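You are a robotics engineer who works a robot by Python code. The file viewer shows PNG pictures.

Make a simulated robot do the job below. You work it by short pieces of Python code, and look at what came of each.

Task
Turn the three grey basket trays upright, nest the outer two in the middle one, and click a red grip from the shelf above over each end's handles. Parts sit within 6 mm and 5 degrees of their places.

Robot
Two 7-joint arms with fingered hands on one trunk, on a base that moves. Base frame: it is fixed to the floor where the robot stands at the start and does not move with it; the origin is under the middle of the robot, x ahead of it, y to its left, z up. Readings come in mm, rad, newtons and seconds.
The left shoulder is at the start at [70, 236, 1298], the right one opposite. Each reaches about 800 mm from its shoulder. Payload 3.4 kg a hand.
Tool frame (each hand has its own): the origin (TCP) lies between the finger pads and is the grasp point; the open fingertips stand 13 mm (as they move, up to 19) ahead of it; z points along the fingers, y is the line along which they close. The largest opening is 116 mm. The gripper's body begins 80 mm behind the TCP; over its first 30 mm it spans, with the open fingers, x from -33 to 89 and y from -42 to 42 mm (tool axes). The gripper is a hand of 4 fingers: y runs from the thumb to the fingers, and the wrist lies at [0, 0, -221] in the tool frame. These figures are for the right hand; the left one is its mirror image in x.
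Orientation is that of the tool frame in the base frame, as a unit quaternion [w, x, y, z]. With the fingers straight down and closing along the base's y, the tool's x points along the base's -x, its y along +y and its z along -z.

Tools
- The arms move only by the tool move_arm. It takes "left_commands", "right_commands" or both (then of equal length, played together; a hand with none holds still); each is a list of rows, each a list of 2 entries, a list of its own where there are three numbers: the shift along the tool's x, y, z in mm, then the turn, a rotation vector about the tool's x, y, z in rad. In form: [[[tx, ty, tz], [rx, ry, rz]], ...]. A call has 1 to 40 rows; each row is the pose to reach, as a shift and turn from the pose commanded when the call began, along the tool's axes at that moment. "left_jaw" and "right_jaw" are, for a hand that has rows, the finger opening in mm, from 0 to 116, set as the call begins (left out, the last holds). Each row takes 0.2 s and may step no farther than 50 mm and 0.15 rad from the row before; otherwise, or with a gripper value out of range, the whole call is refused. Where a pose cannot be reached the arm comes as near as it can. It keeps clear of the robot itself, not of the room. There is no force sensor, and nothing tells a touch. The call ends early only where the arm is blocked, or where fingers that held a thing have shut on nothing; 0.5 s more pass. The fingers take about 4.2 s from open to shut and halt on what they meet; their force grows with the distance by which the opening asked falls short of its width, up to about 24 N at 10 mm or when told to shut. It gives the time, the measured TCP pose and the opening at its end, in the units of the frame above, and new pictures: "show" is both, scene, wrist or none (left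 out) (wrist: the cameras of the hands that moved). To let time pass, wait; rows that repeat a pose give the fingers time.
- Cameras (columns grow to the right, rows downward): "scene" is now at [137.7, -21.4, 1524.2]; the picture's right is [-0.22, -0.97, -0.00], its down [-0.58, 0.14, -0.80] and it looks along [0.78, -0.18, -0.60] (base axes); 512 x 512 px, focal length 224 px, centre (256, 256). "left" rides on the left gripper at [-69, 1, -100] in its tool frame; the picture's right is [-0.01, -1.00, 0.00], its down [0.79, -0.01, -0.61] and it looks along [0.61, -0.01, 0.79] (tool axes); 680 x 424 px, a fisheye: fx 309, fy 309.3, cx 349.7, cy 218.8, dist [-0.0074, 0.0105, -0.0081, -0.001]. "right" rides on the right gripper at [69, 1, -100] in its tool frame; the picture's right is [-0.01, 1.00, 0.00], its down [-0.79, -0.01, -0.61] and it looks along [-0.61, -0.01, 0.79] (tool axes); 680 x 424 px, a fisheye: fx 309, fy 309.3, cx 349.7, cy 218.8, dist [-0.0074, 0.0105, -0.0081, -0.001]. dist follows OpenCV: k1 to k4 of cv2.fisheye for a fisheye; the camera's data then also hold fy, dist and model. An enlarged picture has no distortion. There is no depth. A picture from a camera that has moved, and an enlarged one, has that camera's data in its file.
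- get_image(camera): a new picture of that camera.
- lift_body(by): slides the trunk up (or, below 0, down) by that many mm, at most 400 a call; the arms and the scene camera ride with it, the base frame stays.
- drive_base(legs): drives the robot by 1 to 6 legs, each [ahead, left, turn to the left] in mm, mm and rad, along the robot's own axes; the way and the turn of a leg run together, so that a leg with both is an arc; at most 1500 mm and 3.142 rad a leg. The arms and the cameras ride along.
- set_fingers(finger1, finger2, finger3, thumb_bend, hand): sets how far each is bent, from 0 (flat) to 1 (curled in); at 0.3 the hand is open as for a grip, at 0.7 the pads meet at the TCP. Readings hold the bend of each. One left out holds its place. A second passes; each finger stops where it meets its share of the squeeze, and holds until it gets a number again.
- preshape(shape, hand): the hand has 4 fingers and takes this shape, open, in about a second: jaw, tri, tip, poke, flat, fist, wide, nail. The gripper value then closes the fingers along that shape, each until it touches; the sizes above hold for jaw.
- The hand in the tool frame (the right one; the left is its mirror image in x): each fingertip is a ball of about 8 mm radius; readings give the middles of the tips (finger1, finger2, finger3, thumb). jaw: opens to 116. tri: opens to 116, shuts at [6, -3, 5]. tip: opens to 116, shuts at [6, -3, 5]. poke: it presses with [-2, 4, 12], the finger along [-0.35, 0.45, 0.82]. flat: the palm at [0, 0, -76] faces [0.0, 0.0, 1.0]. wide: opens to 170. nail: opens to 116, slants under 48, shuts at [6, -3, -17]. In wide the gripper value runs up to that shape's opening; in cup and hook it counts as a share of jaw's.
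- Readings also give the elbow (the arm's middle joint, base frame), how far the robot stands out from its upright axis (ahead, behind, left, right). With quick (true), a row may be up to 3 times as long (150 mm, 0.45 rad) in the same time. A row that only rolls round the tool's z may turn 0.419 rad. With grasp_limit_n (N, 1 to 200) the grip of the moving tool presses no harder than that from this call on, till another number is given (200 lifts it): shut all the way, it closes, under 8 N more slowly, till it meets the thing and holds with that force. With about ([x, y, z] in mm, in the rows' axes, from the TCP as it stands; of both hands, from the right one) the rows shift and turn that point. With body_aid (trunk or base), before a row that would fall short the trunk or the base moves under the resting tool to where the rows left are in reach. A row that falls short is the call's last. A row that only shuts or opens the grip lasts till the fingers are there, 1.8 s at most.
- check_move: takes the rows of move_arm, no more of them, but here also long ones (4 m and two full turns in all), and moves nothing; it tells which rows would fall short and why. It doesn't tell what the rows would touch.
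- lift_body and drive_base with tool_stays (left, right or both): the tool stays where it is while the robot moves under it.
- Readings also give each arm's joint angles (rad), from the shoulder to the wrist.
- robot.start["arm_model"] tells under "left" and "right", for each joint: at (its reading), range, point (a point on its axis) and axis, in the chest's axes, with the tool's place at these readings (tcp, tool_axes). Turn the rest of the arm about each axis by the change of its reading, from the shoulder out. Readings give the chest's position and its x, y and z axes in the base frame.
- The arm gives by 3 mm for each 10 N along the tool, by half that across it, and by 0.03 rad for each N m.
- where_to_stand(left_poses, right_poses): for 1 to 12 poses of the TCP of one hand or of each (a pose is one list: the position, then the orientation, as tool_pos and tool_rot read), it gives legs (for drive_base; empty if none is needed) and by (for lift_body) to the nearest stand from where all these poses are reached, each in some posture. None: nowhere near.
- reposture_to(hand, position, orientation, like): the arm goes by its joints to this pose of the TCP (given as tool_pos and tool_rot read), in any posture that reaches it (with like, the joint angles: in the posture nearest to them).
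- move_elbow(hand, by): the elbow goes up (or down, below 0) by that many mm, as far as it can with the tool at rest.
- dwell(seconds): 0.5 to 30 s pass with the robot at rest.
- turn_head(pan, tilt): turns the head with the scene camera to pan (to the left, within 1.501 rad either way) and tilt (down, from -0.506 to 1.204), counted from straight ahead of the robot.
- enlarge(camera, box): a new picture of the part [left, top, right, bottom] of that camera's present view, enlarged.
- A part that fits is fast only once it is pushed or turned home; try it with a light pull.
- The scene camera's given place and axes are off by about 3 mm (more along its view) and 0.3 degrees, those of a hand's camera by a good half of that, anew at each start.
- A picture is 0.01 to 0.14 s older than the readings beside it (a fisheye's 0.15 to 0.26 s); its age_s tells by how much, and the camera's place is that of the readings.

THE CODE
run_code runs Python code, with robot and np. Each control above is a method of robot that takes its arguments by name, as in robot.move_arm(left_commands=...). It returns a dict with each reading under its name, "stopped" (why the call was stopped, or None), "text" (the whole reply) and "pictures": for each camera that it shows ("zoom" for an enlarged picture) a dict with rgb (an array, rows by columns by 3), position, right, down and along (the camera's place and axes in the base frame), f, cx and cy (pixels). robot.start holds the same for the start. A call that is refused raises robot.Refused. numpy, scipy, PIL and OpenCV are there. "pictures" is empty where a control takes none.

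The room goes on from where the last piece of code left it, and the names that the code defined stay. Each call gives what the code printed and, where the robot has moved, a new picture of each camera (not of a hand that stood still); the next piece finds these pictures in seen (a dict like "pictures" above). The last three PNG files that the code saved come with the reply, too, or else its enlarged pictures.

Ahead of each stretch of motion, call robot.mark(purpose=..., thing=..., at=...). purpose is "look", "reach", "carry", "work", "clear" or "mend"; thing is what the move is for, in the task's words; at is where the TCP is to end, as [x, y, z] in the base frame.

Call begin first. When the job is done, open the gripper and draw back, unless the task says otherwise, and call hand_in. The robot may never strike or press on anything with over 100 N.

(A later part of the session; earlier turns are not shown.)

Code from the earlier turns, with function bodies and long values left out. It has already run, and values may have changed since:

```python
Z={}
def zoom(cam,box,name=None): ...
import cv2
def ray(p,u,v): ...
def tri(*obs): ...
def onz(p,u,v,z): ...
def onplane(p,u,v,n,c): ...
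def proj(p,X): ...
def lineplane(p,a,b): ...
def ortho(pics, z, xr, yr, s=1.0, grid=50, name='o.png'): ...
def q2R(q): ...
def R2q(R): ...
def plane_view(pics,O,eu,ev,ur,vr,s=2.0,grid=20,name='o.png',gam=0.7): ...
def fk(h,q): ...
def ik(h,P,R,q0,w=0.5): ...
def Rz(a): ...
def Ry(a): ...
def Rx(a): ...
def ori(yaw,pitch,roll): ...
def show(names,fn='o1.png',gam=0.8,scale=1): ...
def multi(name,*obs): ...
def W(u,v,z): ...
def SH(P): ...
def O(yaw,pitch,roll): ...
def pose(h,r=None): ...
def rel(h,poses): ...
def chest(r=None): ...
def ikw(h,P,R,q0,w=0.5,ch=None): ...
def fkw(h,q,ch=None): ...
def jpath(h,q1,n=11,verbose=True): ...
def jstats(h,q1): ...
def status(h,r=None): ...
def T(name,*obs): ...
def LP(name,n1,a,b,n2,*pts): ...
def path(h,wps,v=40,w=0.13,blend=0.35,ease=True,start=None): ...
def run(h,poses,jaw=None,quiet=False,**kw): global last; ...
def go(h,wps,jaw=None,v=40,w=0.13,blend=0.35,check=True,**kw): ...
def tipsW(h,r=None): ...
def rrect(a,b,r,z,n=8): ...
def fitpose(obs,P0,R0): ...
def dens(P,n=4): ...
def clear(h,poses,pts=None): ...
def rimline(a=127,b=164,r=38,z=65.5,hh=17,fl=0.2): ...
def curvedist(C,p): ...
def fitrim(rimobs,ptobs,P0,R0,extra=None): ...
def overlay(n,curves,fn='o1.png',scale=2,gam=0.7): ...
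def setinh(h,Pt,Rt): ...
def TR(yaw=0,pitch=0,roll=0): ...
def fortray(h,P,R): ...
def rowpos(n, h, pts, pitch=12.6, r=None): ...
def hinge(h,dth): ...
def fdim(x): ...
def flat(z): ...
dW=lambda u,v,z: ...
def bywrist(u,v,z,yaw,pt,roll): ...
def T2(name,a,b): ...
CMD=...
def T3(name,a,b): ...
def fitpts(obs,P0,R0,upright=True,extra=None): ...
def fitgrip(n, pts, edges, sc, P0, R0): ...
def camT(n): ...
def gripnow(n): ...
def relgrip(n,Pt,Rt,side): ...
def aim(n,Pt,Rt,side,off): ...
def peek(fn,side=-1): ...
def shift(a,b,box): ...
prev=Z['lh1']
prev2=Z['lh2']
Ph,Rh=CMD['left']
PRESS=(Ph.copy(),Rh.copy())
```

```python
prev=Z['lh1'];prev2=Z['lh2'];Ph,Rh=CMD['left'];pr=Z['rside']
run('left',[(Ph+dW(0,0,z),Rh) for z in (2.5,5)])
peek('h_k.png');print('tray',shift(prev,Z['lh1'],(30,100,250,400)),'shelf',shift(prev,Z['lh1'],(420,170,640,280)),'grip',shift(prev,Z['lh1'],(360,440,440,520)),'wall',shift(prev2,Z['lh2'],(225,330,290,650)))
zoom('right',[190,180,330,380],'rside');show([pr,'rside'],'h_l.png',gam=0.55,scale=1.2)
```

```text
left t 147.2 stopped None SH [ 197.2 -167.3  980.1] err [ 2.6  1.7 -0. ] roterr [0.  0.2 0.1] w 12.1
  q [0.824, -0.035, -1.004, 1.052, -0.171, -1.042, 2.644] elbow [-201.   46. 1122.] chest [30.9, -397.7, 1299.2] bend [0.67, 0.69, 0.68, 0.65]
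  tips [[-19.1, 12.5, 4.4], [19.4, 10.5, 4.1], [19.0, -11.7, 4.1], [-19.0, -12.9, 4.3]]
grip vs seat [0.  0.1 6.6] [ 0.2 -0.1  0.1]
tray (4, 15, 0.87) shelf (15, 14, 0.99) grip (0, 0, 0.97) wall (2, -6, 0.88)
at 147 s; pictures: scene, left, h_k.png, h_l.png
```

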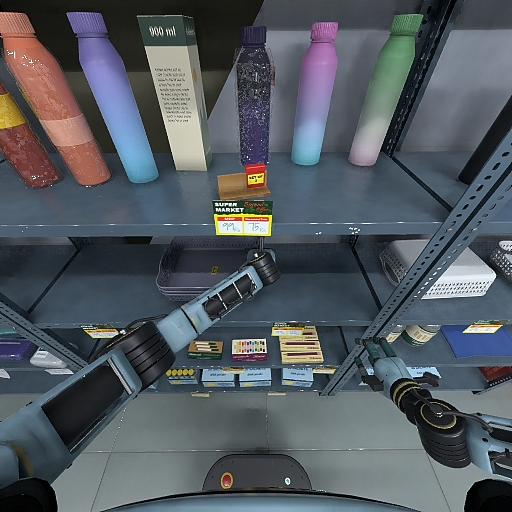

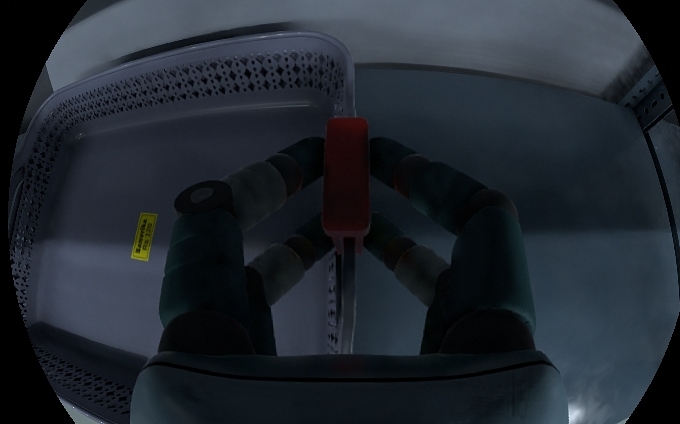

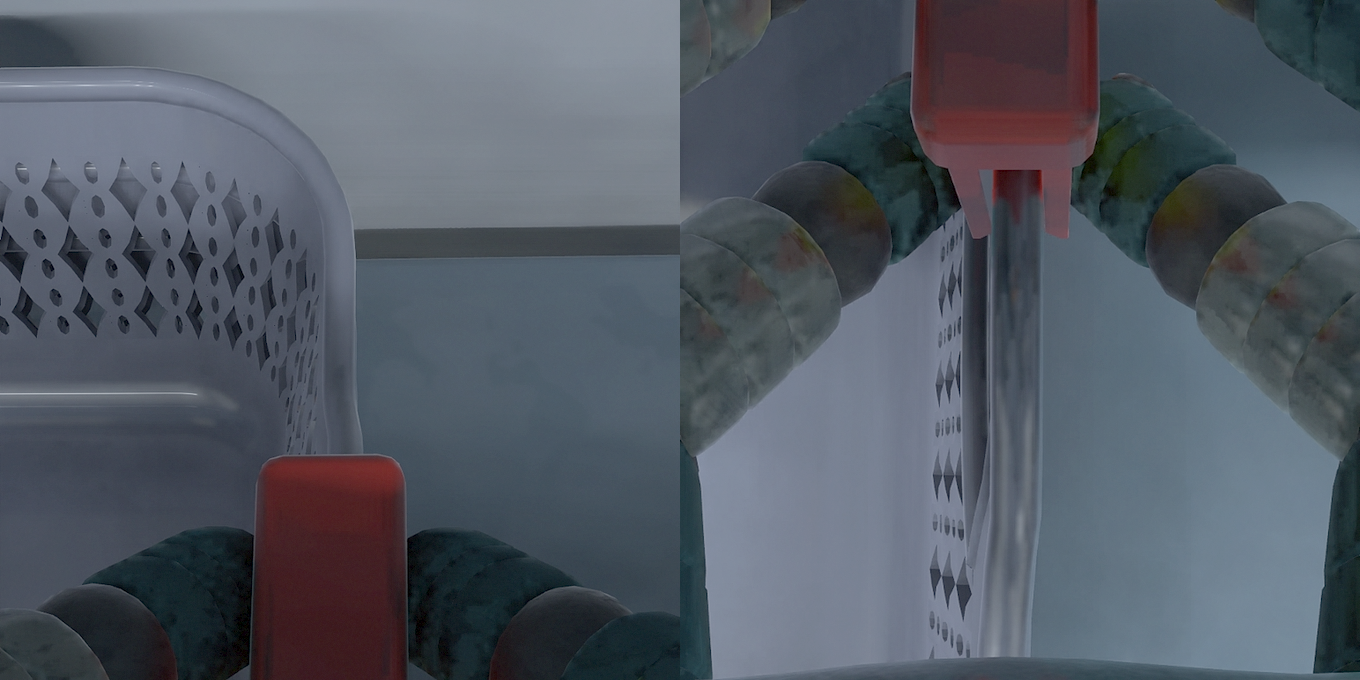

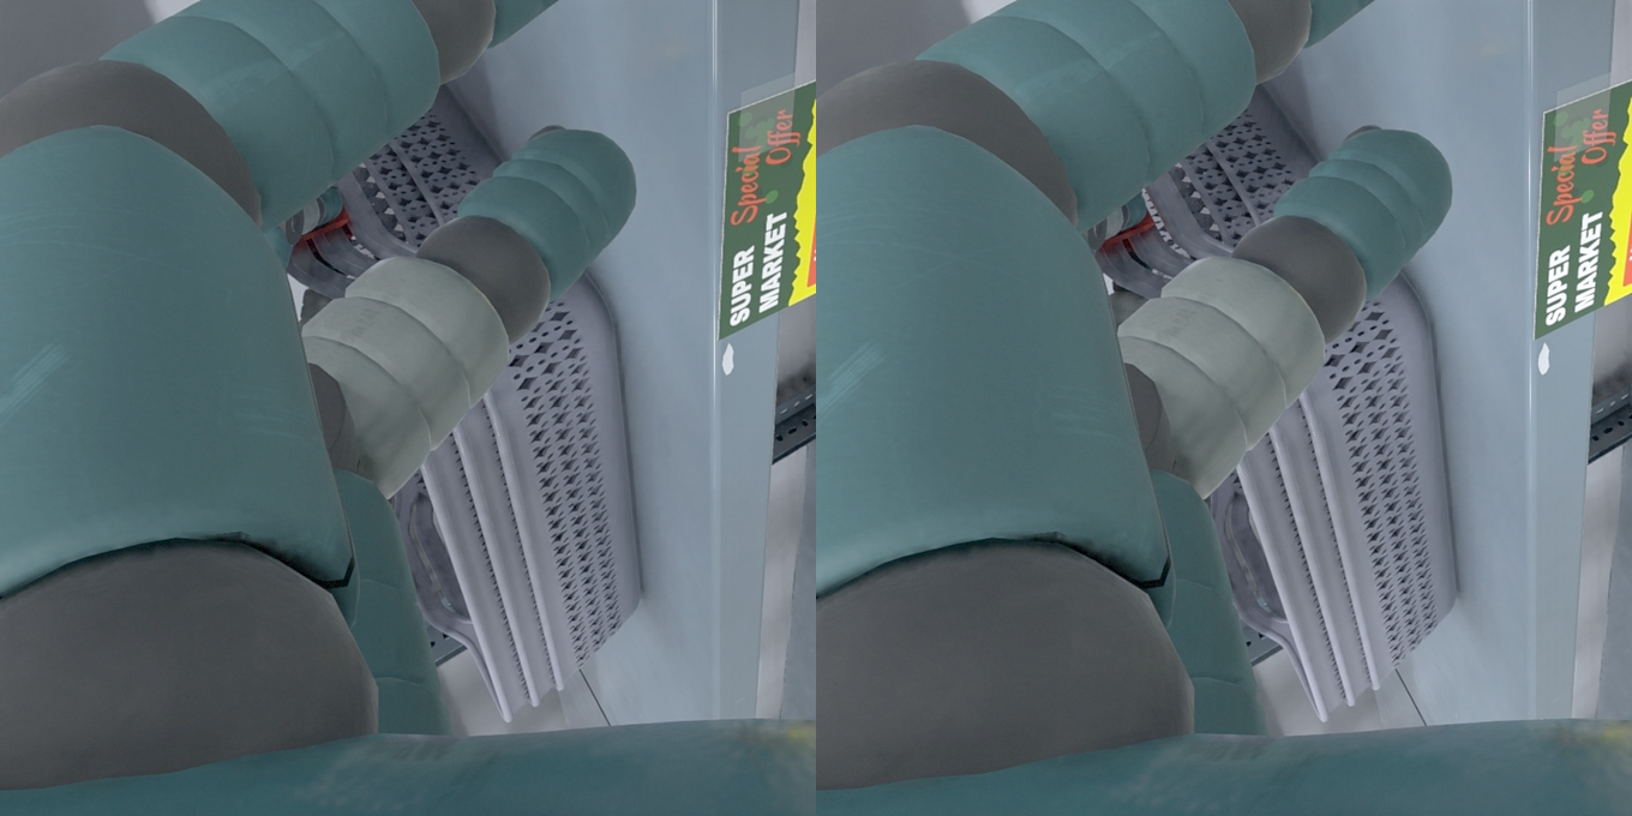

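```python
zoom('scene',[140,215,275,350],'sM6')
def sub(a,b,box,m=6):
    x0,y0,x1,y1=box;g=lambda p:cv2.resize(cv2.cvtColor(np.ascontiguousarray(Z[p]['rgb']),cv2.COLOR_RGB2GRAY).astype(np.float32),None,fx=4,fy=4,interpolation=cv2.INTER_CUBIC)
    A,B=g(a),g(b);r=cv2.matchTemplate(B[4*(y0-m):4*(y1+m),4*(x0-m):4*(x1+m)],A[4*y0:4*y1,4*x0:4*x1],cv2.TM_CCOEFF_NORMED);_,c,_,l=cv2.minMaxLoc(r);return l[0]/4-m,l[1]/4-m,round(c,2)
for a,b in [('sM4','sM5'),('sM4','sM6'),('sM5','sM6')]:
    print(a,b,'spot',sub(a,b,(44,290,66,306)),'label',sub(a,b,(266,188,304,230)),'top far wall',sub(a,b,(160,85,240,115)),'bottom tray',sub(a,b,(115,303,200,323)))
show(['sM4','sM5','sM6'],'h_m.png',gam=0.6,scale=1.25)
```

```text
sM4 sM5 spot (-1.0, 1.0, 0.98) label (-1.0, 1.0, 0.93) top far wall (-1.0, 1.75, 0.81) bottom tray (-1.0, 0.75, 0.85)
sM4 sM6 spot (-2.0, 1.25, 0.98) label (-2.0, 1.0, 0.92) top far wall (-2.0, 1.5, 0.84) bottom tray (-2.25, 1.25, 0.8)
sM5 sM6 spot (-1.0, 0.5, 0.98) label (-1.0, 0.0, 0.95) top far wall (-1.0, -0.25, 0.89) bottom tray (-1.0, 0.5, 0.85)
at 147 s; pictures: h_m.png
```

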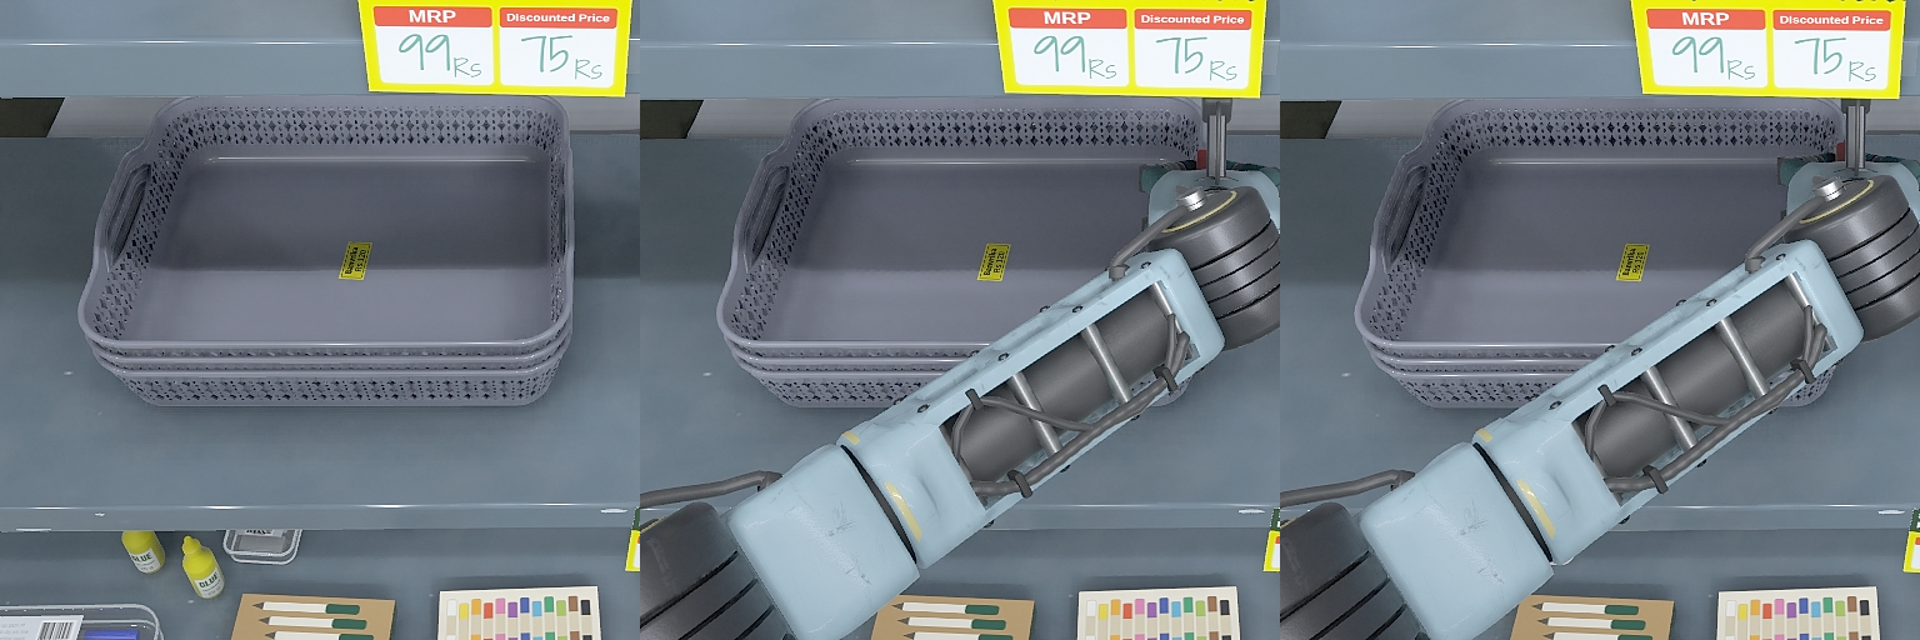

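```python
Pg_,Rg_=gripnow('lh2')
print('hole tip rel. grip',Rg_.T@(onplane(Z['lh2'],291,566,Rg_[:,2],Rg_[:,2]@Pg_-8.4-30)-Pg_))
print('far rim rel. grip',Rg_.T@(onplane(Z['lh1'],80,84,Rg_[:,2],Rg_[:,2]@Pg_-8.4-19)-Pg_))
robot.mark(purpose='mend',thing='red grip',at=[float(x) for x in PRESS[0]+[0,0,50]])
Ph,Rh=CMD['left']
go('left',[(Ph+dW(0,-0.5,33),Rh)],v=8)
peek('h_n.png')
```

```text
hole tip rel. grip [-58.3   5.4 -38.4]
far rim rel. grip [125.7  45.6 -27.4]
left t 148.7 stopped None SH [ 196.8 -167.7 1012.3] err [ 2.1  1.7 -0.8] roterr [0.  0.2 0.1] w 12.1
  q [0.859, -0.012, -0.997, 1.138, -0.117, -1.124, 2.602] elbow [-194.   53. 1133.] chest [31.0, -397.7, 1298.8] bend [0.67, 0.69, 0.68, 0.65]
  tips [[-19.1, 12.5, 4.4], [19.4, 10.5, 4.1], [19.0, -11.7, 4.1], [-19.0, -12.9, 4.3]]
grip vs seat [-0.6  0.2 39.3] [ 0.1 -0.2  0.2]
at 149 s; pictures: scene, left, h_n.png
```

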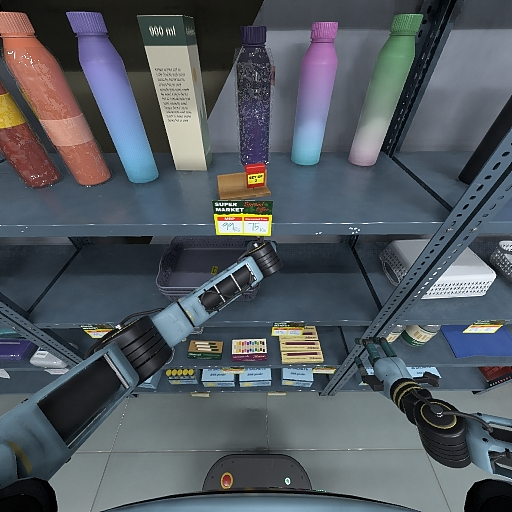

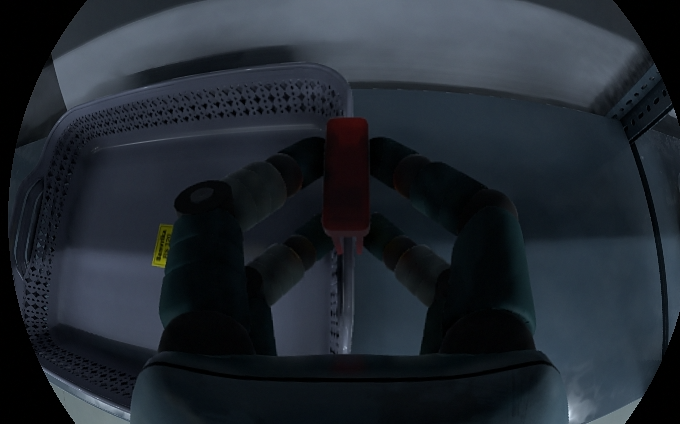

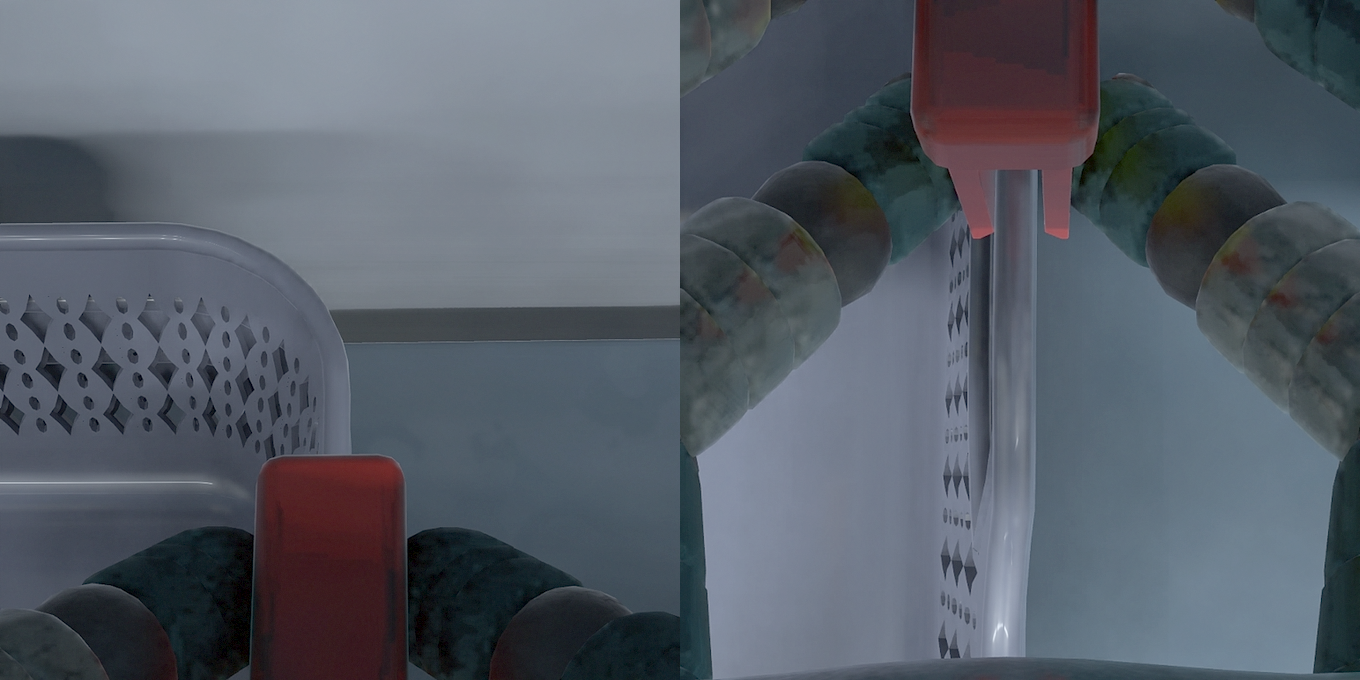

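```python
def edges():
    g=cv2.GaussianBlur(cv2.cvtColor(np.ascontiguousarray(Z['lh1']['rgb']),cv2.COLOR_RGB2GRAY).astype(np.float32),(0,0),1)
    a=g[:,20:100].mean(1);k=np.argmin(np.diff(a[:140]));b=g[:,480:560].mean(1);k2=150+np.argmin(np.diff(b[150:330]))
    r=Z['lh1']['rgb'][:,300:360].astype(float).mean(1);k3=420+np.argmax(np.diff((r[:,0]-r[:,1])[420:480]))
    print('rim row',k,'shelf row',k2,'grip row',k3)
robot.mark(purpose='work',thing='red grip',at=[float(x) for x in PRESS[0]])
Ph,Rh=CMD['left'];z0=Ph[2]
run('left',[(Ph+dW(-0.7,0,z-z0),Rh) for z in (1009,1003,996,989,982,977,973,970,967,964.5,962.5,961.5)])
peek('h_o.png');edges()
zoom('right',[205,215,265,275],'rs2');zoom('scene',[140,215,275,350],'sM7');show(['rs2','sM7'],'h_p.png',gam=0.55,scale=1.3)
```

```text
left t 151.5 stopped None SH [ 194.1 -169.6  971.6] err [ 0.2 -0.1 10.1] roterr [ 0.  -0.3 -0.2] w 12.4
  q [0.819, -0.051, -1.012, 1.004, -0.194, -1.004, 2.667] elbow [-203.   42. 1124.] chest [25.2, -395.6, 1298.2] bend [0.67, 0.69, 0.68, 0.65]
  tips [[-19.1, 12.5, 4.4], [19.4, 10.5, 4.1], [19.0, -11.0, 4.2], [-19.5, -13.4, 3.0]]
grip vs seat [-2.7 -1.6 -2.2] [-0.1 -0.7  0.1]
rim row 38 shelf row 206 grip row 451
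at 151 s; pictures: scene, left, h_o.png, h_p.png
```

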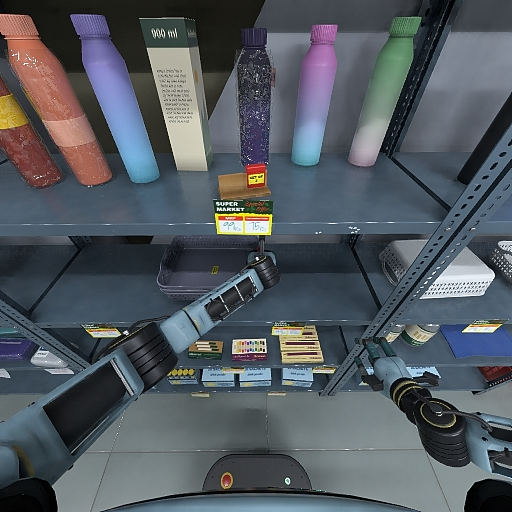

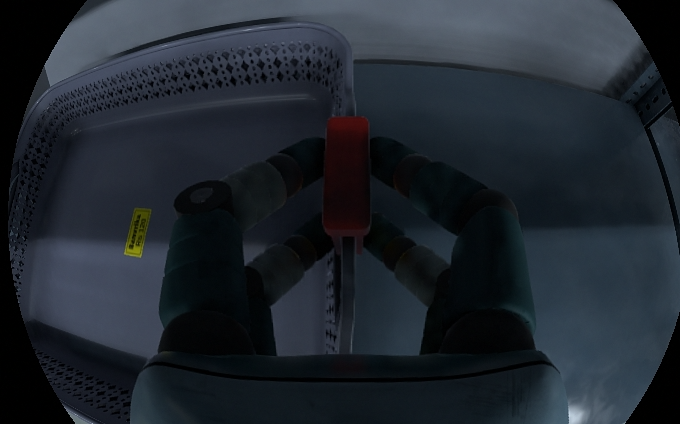

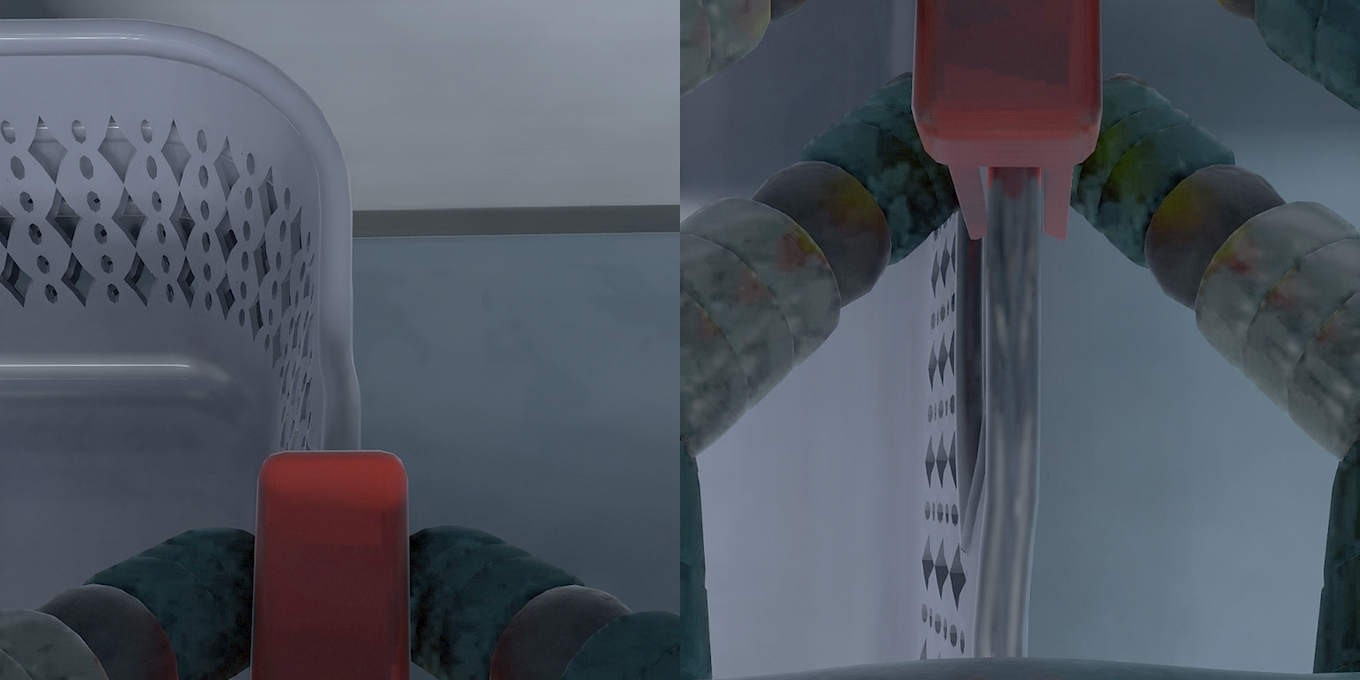

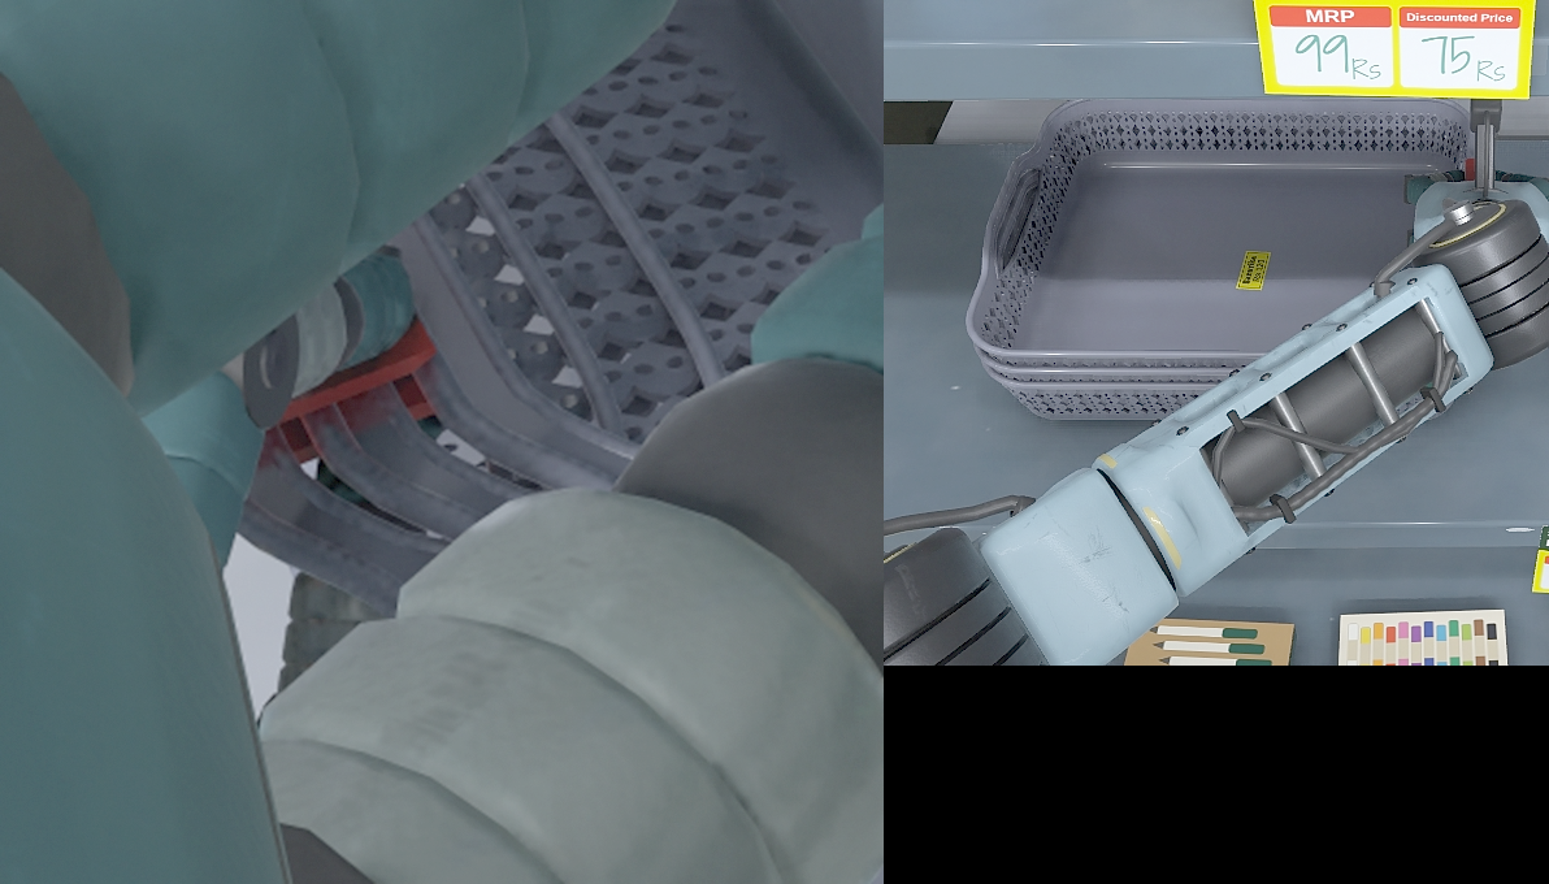

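```python
Z['b1']=Z['lh1'];Z['b2']=Z['lh2'];Z['rs2b']=Z['rs2']
Ph,Rh=CMD['left'];z0=Ph[2]
run('left',[(Ph+dW(0,0,z-z0),Rh) for z in (965,968.5,971,973,974.5)])
peek('h_q.png');print('tray',shift(Z['b1'],Z['lh1'],(30,100,250,400)),'shelf',shift(Z['b1'],Z['lh1'],(420,170,640,280)),'grip',shift(Z['b1'],Z['lh1'],(360,440,440,520)),'wall',shift(Z['b2'],Z['lh2'],(225,330,290,630)))
zoom('right',[205,215,265,275],'rs2');show(['rs2b','rs2'],'h_r.png',gam=0.55,scale=1.2)
```

```text
left t 153.0 stopped None SH [ 195.6 -167.7  974. ] err [ 1.6  1.8 -0.5] roterr [ 0.   0.3 -0.1] w 12.1
  q [0.833, -0.031, -1.033, 1.04, -0.161, -1.035, 2.672] elbow [-197.   46. 1125.] chest [30.8, -398.7, 1298.0] bend [0.67, 0.69, 0.68, 0.65]
  tips [[-19.1, 12.5, 4.4], [19.4, 10.5, 4.1], [19.0, -11.0, 4.2], [-19.5, -13.4, 3.0]]
grip vs seat [-0.7  0.2  0.6] [ 0.2 -0.2  0.1]
tray (-2, -3, 0.96) shelf (6, 0, 0.99) grip (-2, 4, 0.9) wall (5, -4, 0.91)
at 153 s; pictures: scene, h_q.png, h_r.png
```

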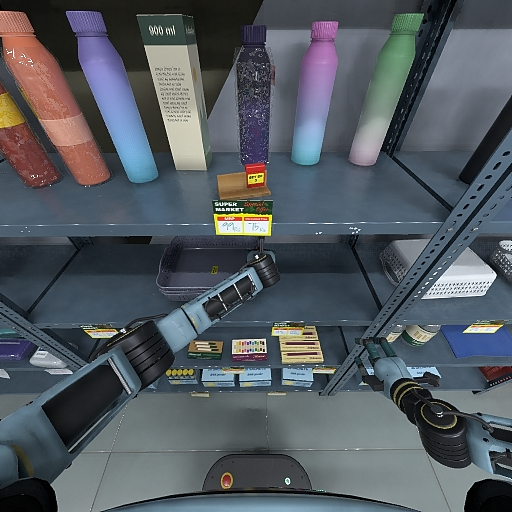

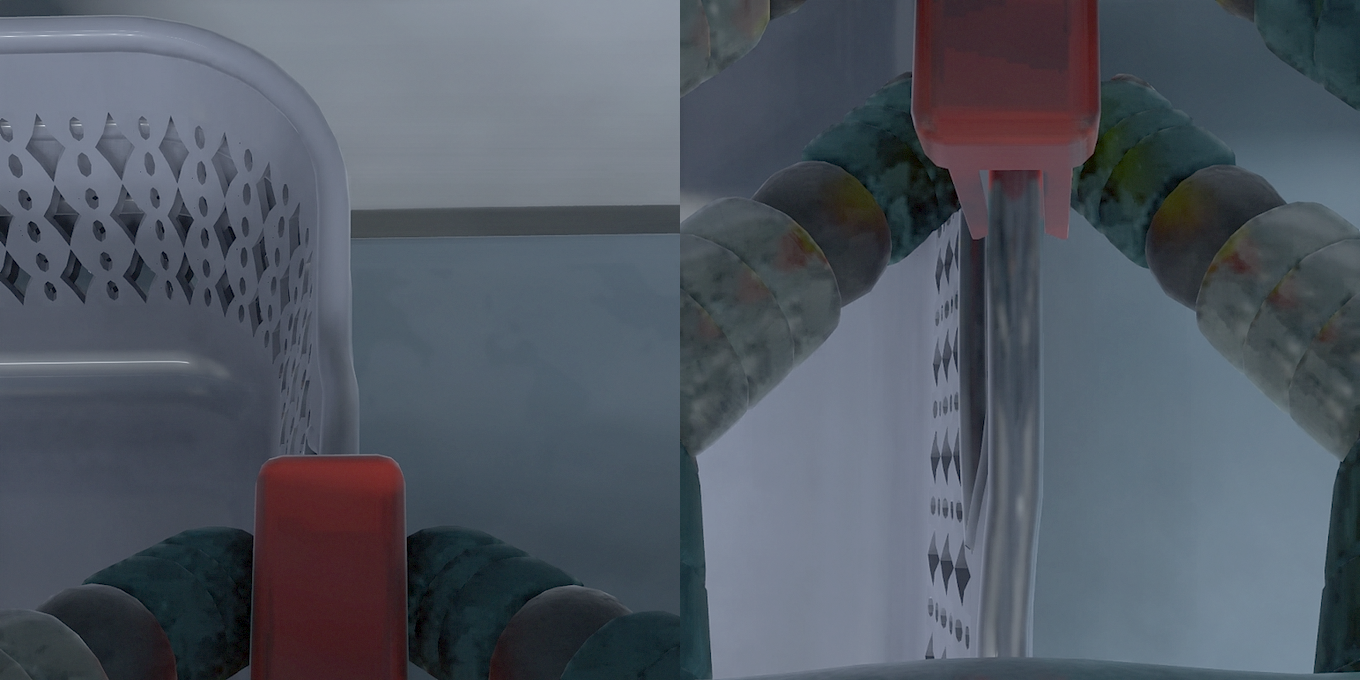

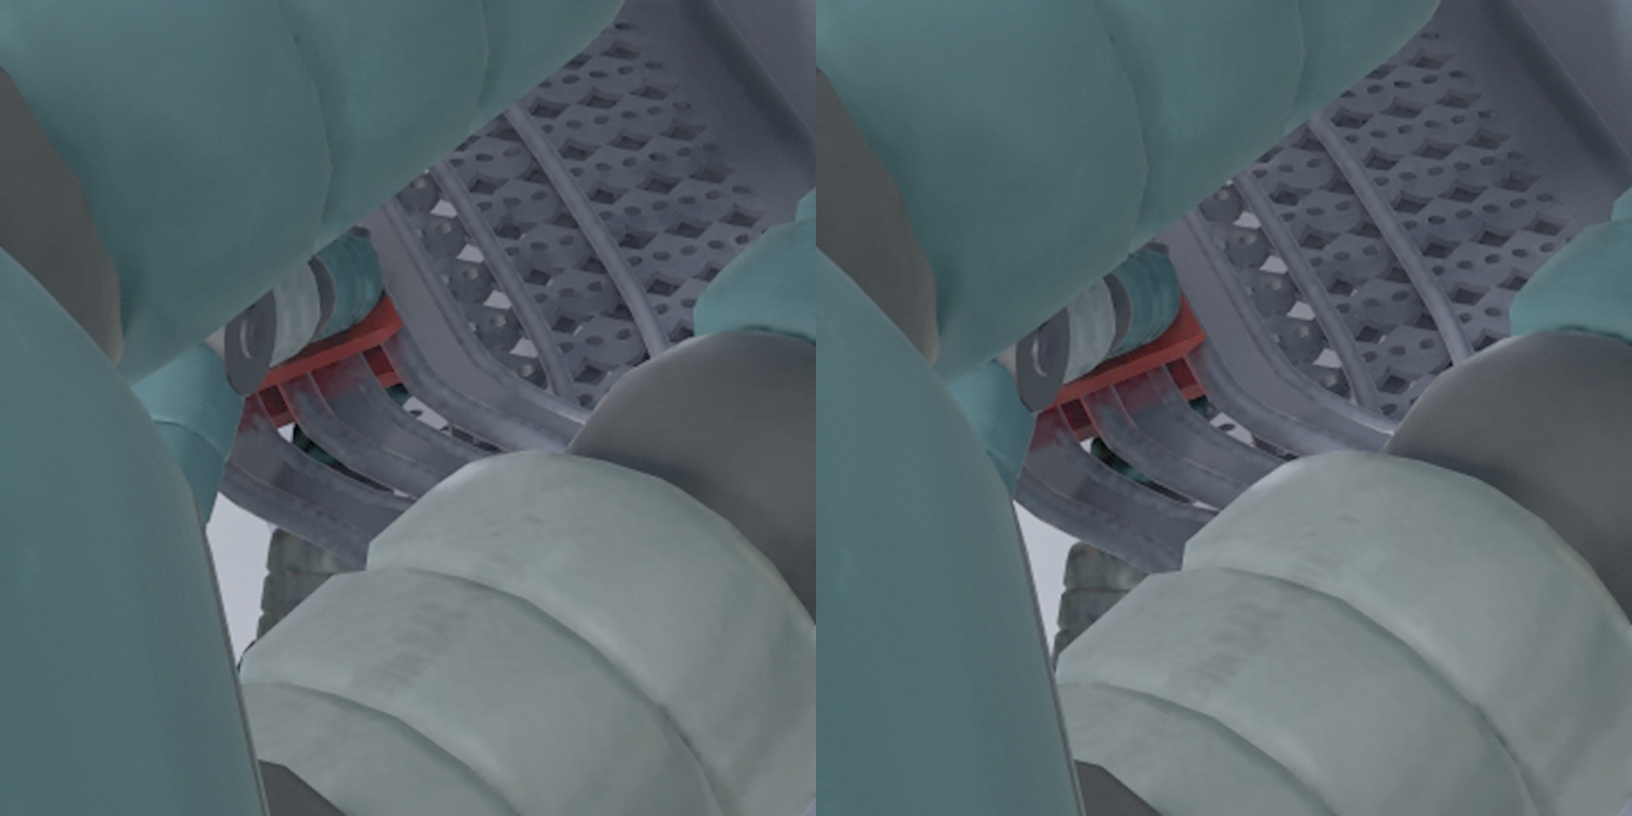

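```python
Z['b1']=Z['lh1'];Z['b2']=Z['lh2'];Z['rs2b']=Z['rs2']
Ph,Rh=CMD['left']
run('left',[(Ph+dW(0,0,z),Rh) for z in (1.5,3)])
peek('h_s.png');print('tray',shift(Z['b1'],Z['lh1'],(30,100,250,400)),'shelf',shift(Z['b1'],Z['lh1'],(420,170,640,280)),'grip',shift(Z['b1'],Z['lh1'],(360,440,440,520)),'wall',shift(Z['b2'],Z['lh2'],(225,330,290,630)))
zoom('right',[205,215,265,275],'rs2');show(['rs2b','rs2'],'h_t.png',gam=0.55,scale=1.2)
```

```text
left t 153.9 stopped None SH [ 195.7 -168.4  977. ] err [ 1.8  1.1 -0.5] roterr [-0.   0.1 -0.1] w 12.1
  q [0.834, -0.028, -1.03, 1.049, -0.155, -1.04, 2.663] elbow [-198.   48. 1126.] chest [30.9, -397.2, 1297.1] bend [0.67, 0.69, 0.68, 0.65]
  tips [[-19.1, 12.5, 4.4], [19.4, 10.5, 4.1], [19.0, -11.0, 4.2], [-19.5, -13.4, 3.0]]
grip vs seat [-0.5  0.7  4.5] [ 0.1 -0.2  0. ]
tray (4, 21, 0.84) shelf (12, 16, 0.99) grip (0, -1, 0.97) wall (5, -6, 0.89)
at 154 s; pictures: scene, left, h_s.png, h_t.png
```

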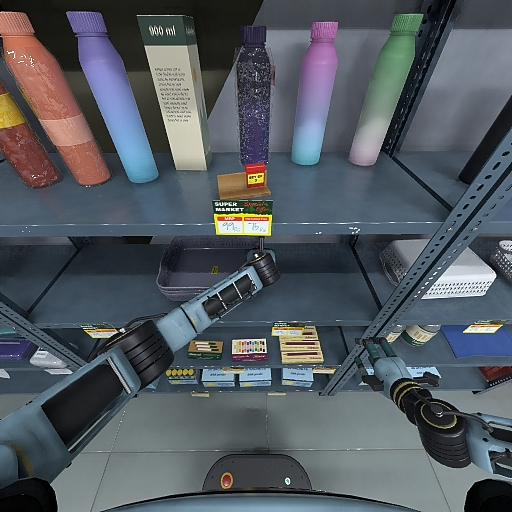

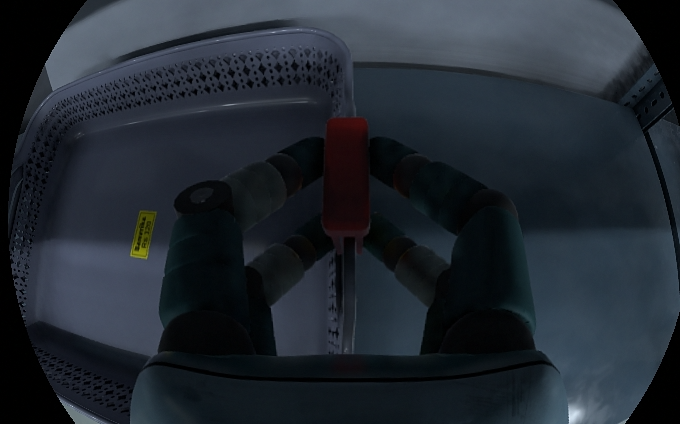

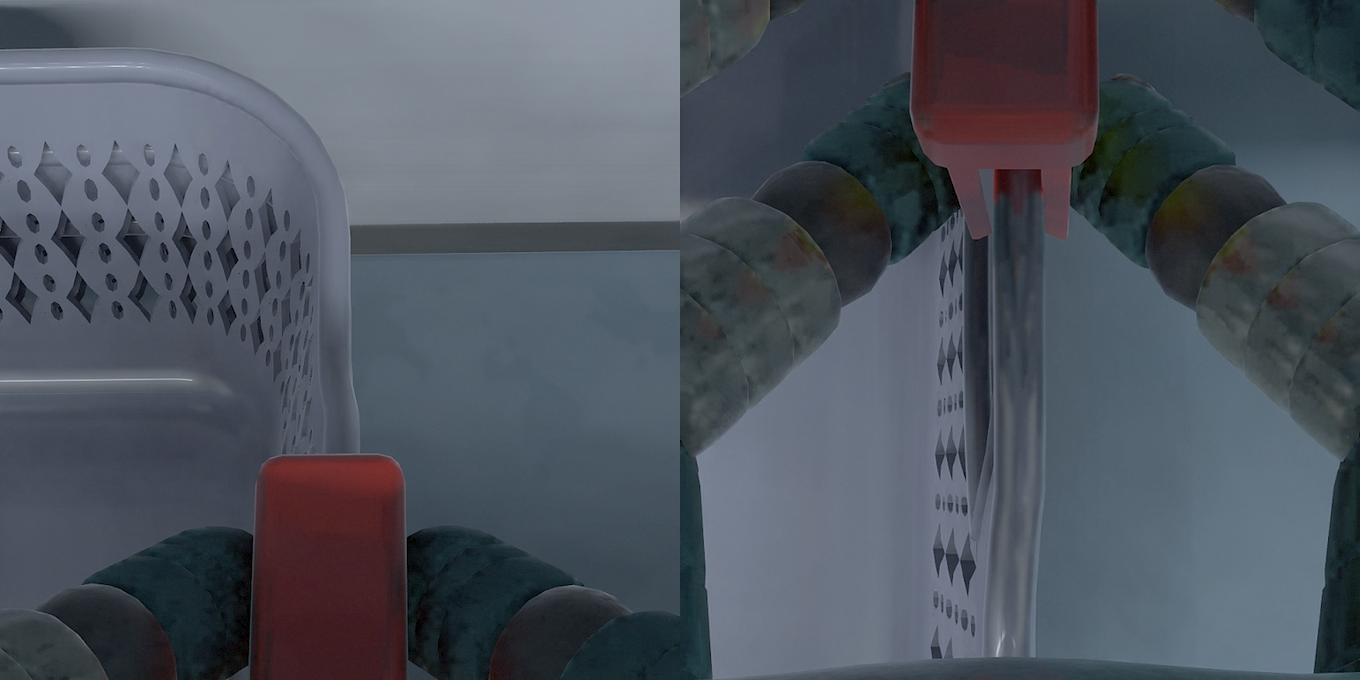

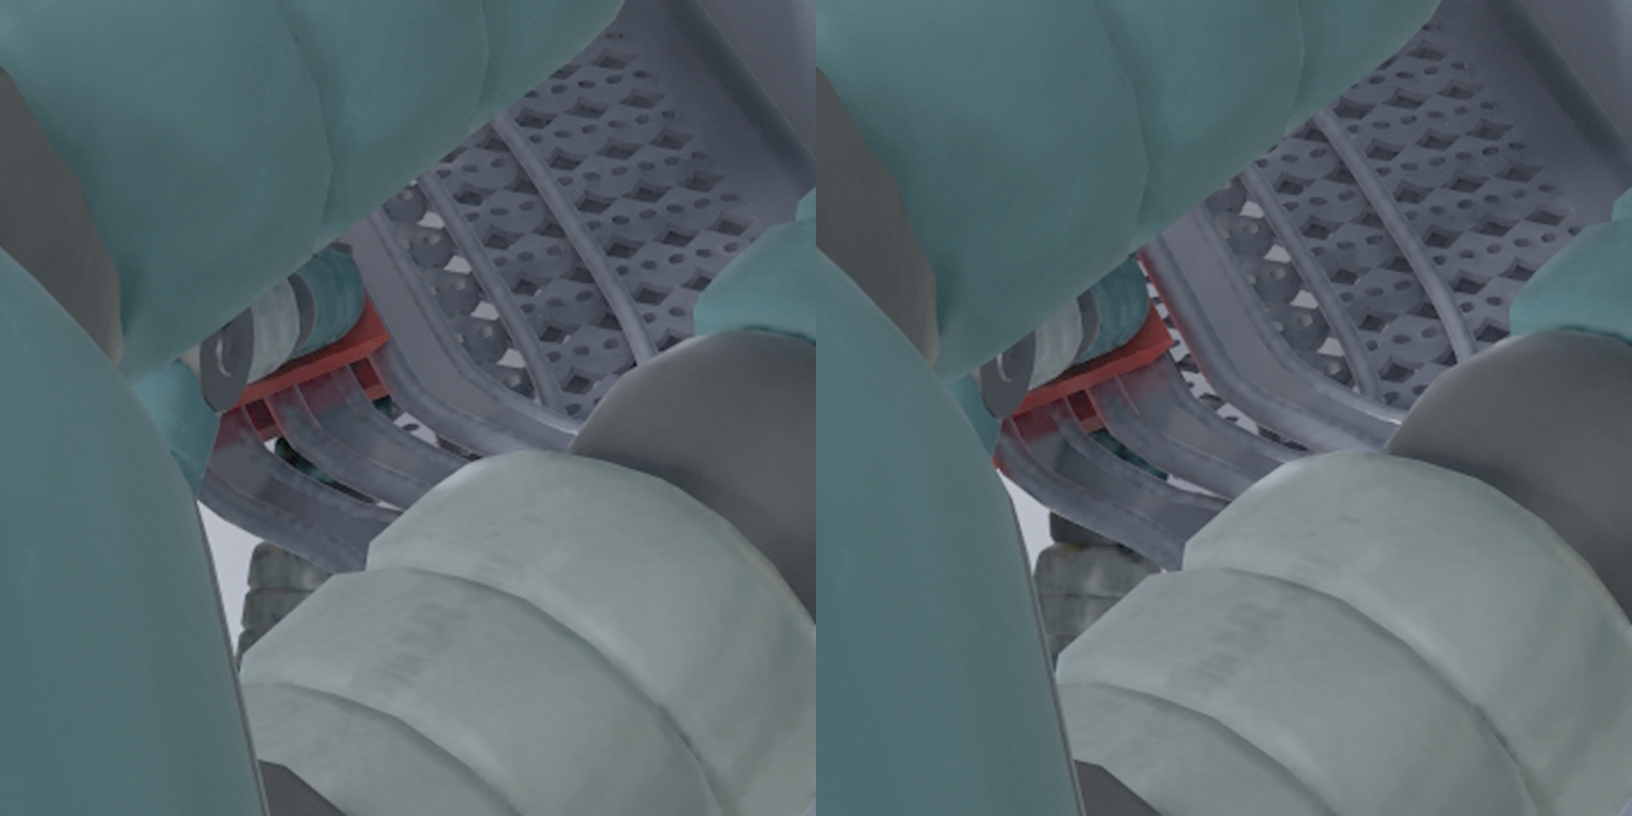

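```python
Ph,Rh=CMD['left'];z0=Ph[2]
robot.mark(purpose='mend',thing='red grip',at=[float(x) for x in Ph+[0,0,35]])
run('left',[(Ph+dW(0,-0.3,z-z0),Rh) for z in (982,990,999,1007,1012.5)],quiet=True)
robot.mark(purpose='work',thing='red grip',at=[float(x) for x in Ph+[0,0,970-z0]])
run('left',[(Ph+dW(0,-0.3,z-z0),Rh) for z in (1009,1003,996,989,982,977,973,970,967,964.5,962.5)])
peek('h_u.png');print('tray',shift(Z['b1'],Z['lh1'],(30,100,250,400)),'shelf',shift(Z['b1'],Z['lh1'],(420,170,640,280)),'grip',shift(Z['b1'],Z['lh1'],(360,440,440,520)),'wall',shift(Z['b2'],Z['lh2'],(225,330,290,630)))
zoom('right',[205,215,265,275],'rs2');show(['rs2b','rs2'],'h_v.png',gam=0.55,scale=1.2)
```

```text
left t 157.8 stopped None SH [ 197.  -169.4  970.8] err [3.1 0.3 8.3] roterr [ 0.  -0.5  0.1] w 12.1
  q [0.834, -0.045, -1.037, 1.0, -0.176, -1.005, 2.684] elbow [-199.   42. 1126.] chest [27.1, -397.5, 1297.7] bend [0.67, 0.69, 0.68, 0.65]
  tips [[-19.1, 12.5, 4.4], [19.4, 10.5, 4.1], [19.0, -11.0, 4.2], [-19.5, -13.4, 3.0]]
grip vs seat [-0.1 -0.5 -2.9] [-0.1 -0.7  0.1]
tray (-3, 4, 0.97) shelf (0, 6, 0.99) grip (1, -5, 0.9) wall (-1, 2, 0.94)
at 158 s; pictures: scene, left, h_u.png, h_v.png
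```

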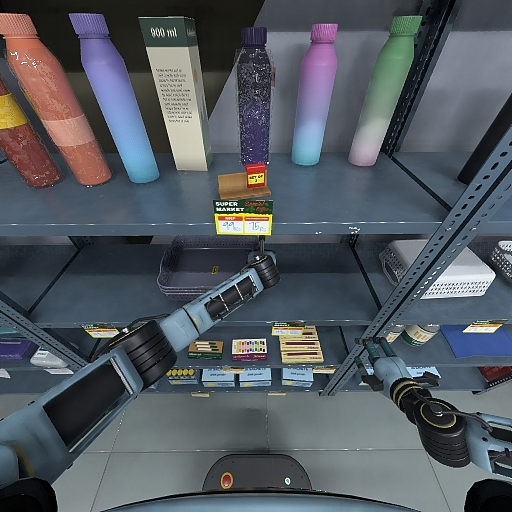

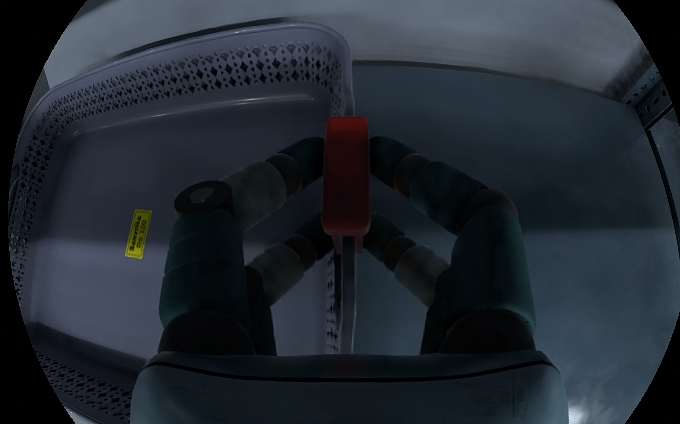

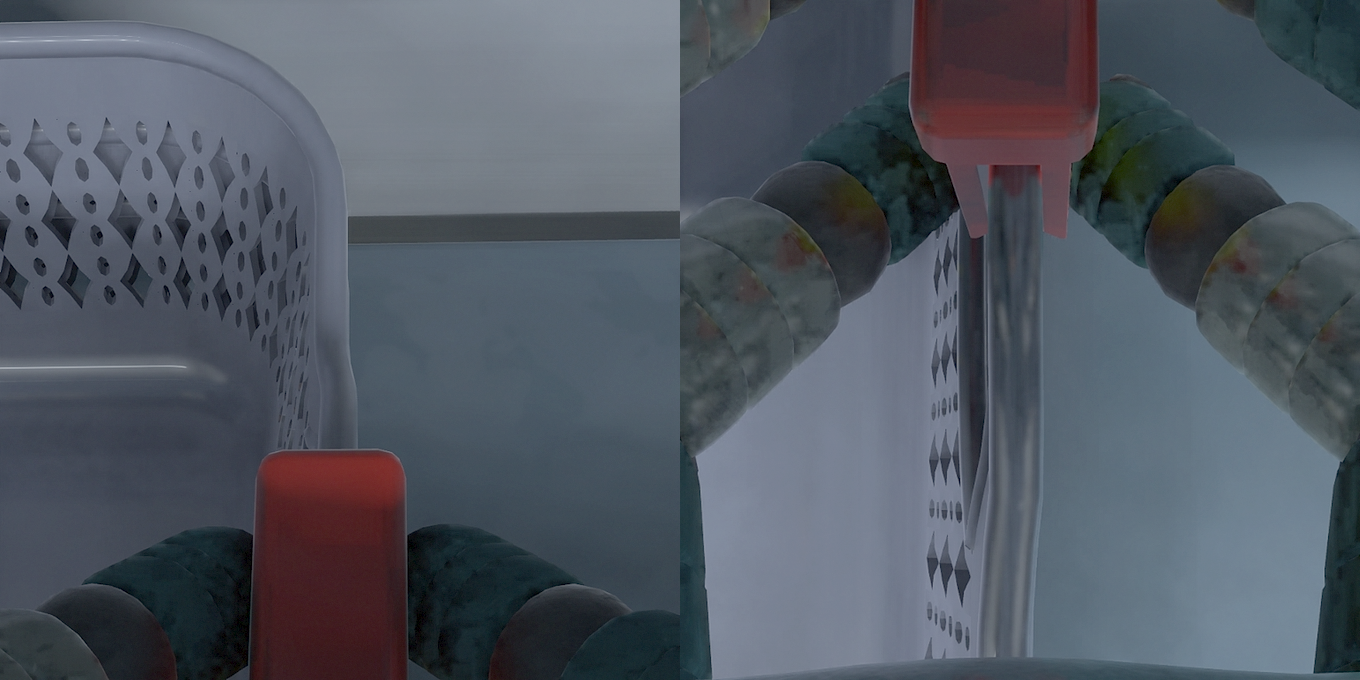

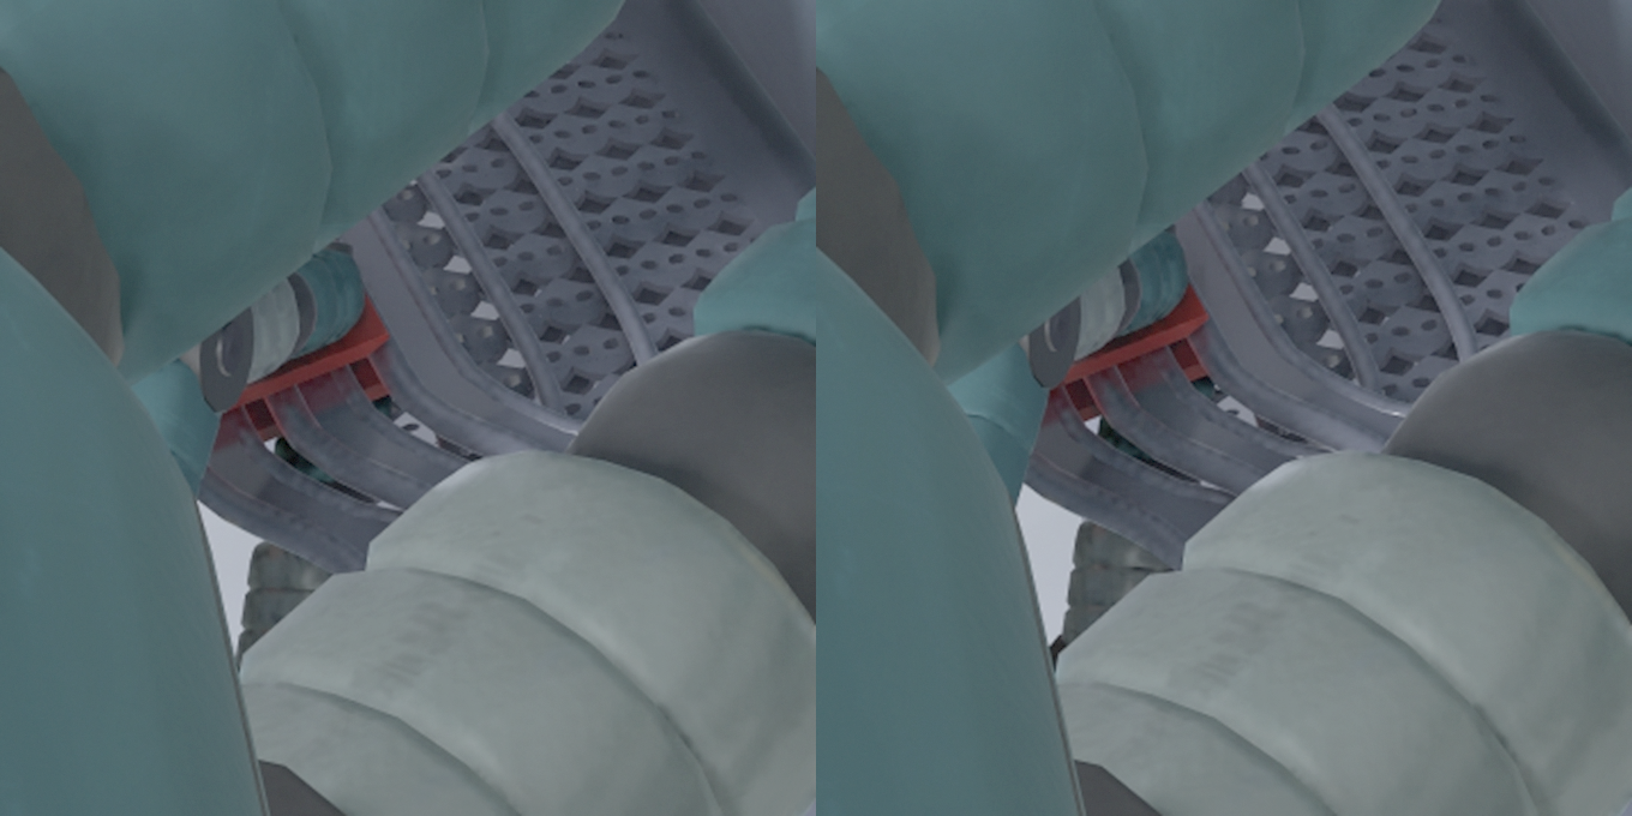

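```python
import inspect
print(CMD['left'])
print(SH(CMD['left'][0]))
```

```text
(array([ 701. , -453.4,  962.5]), array([[-0.6,  0.1,  0.8],
       [ 0.1,  1. , -0. ],
       [-0.8,  0. , -0.6]]))
[ 193.9 -169.8  962.5]
at 158 s; pictures: none, as the robot has not moved
```

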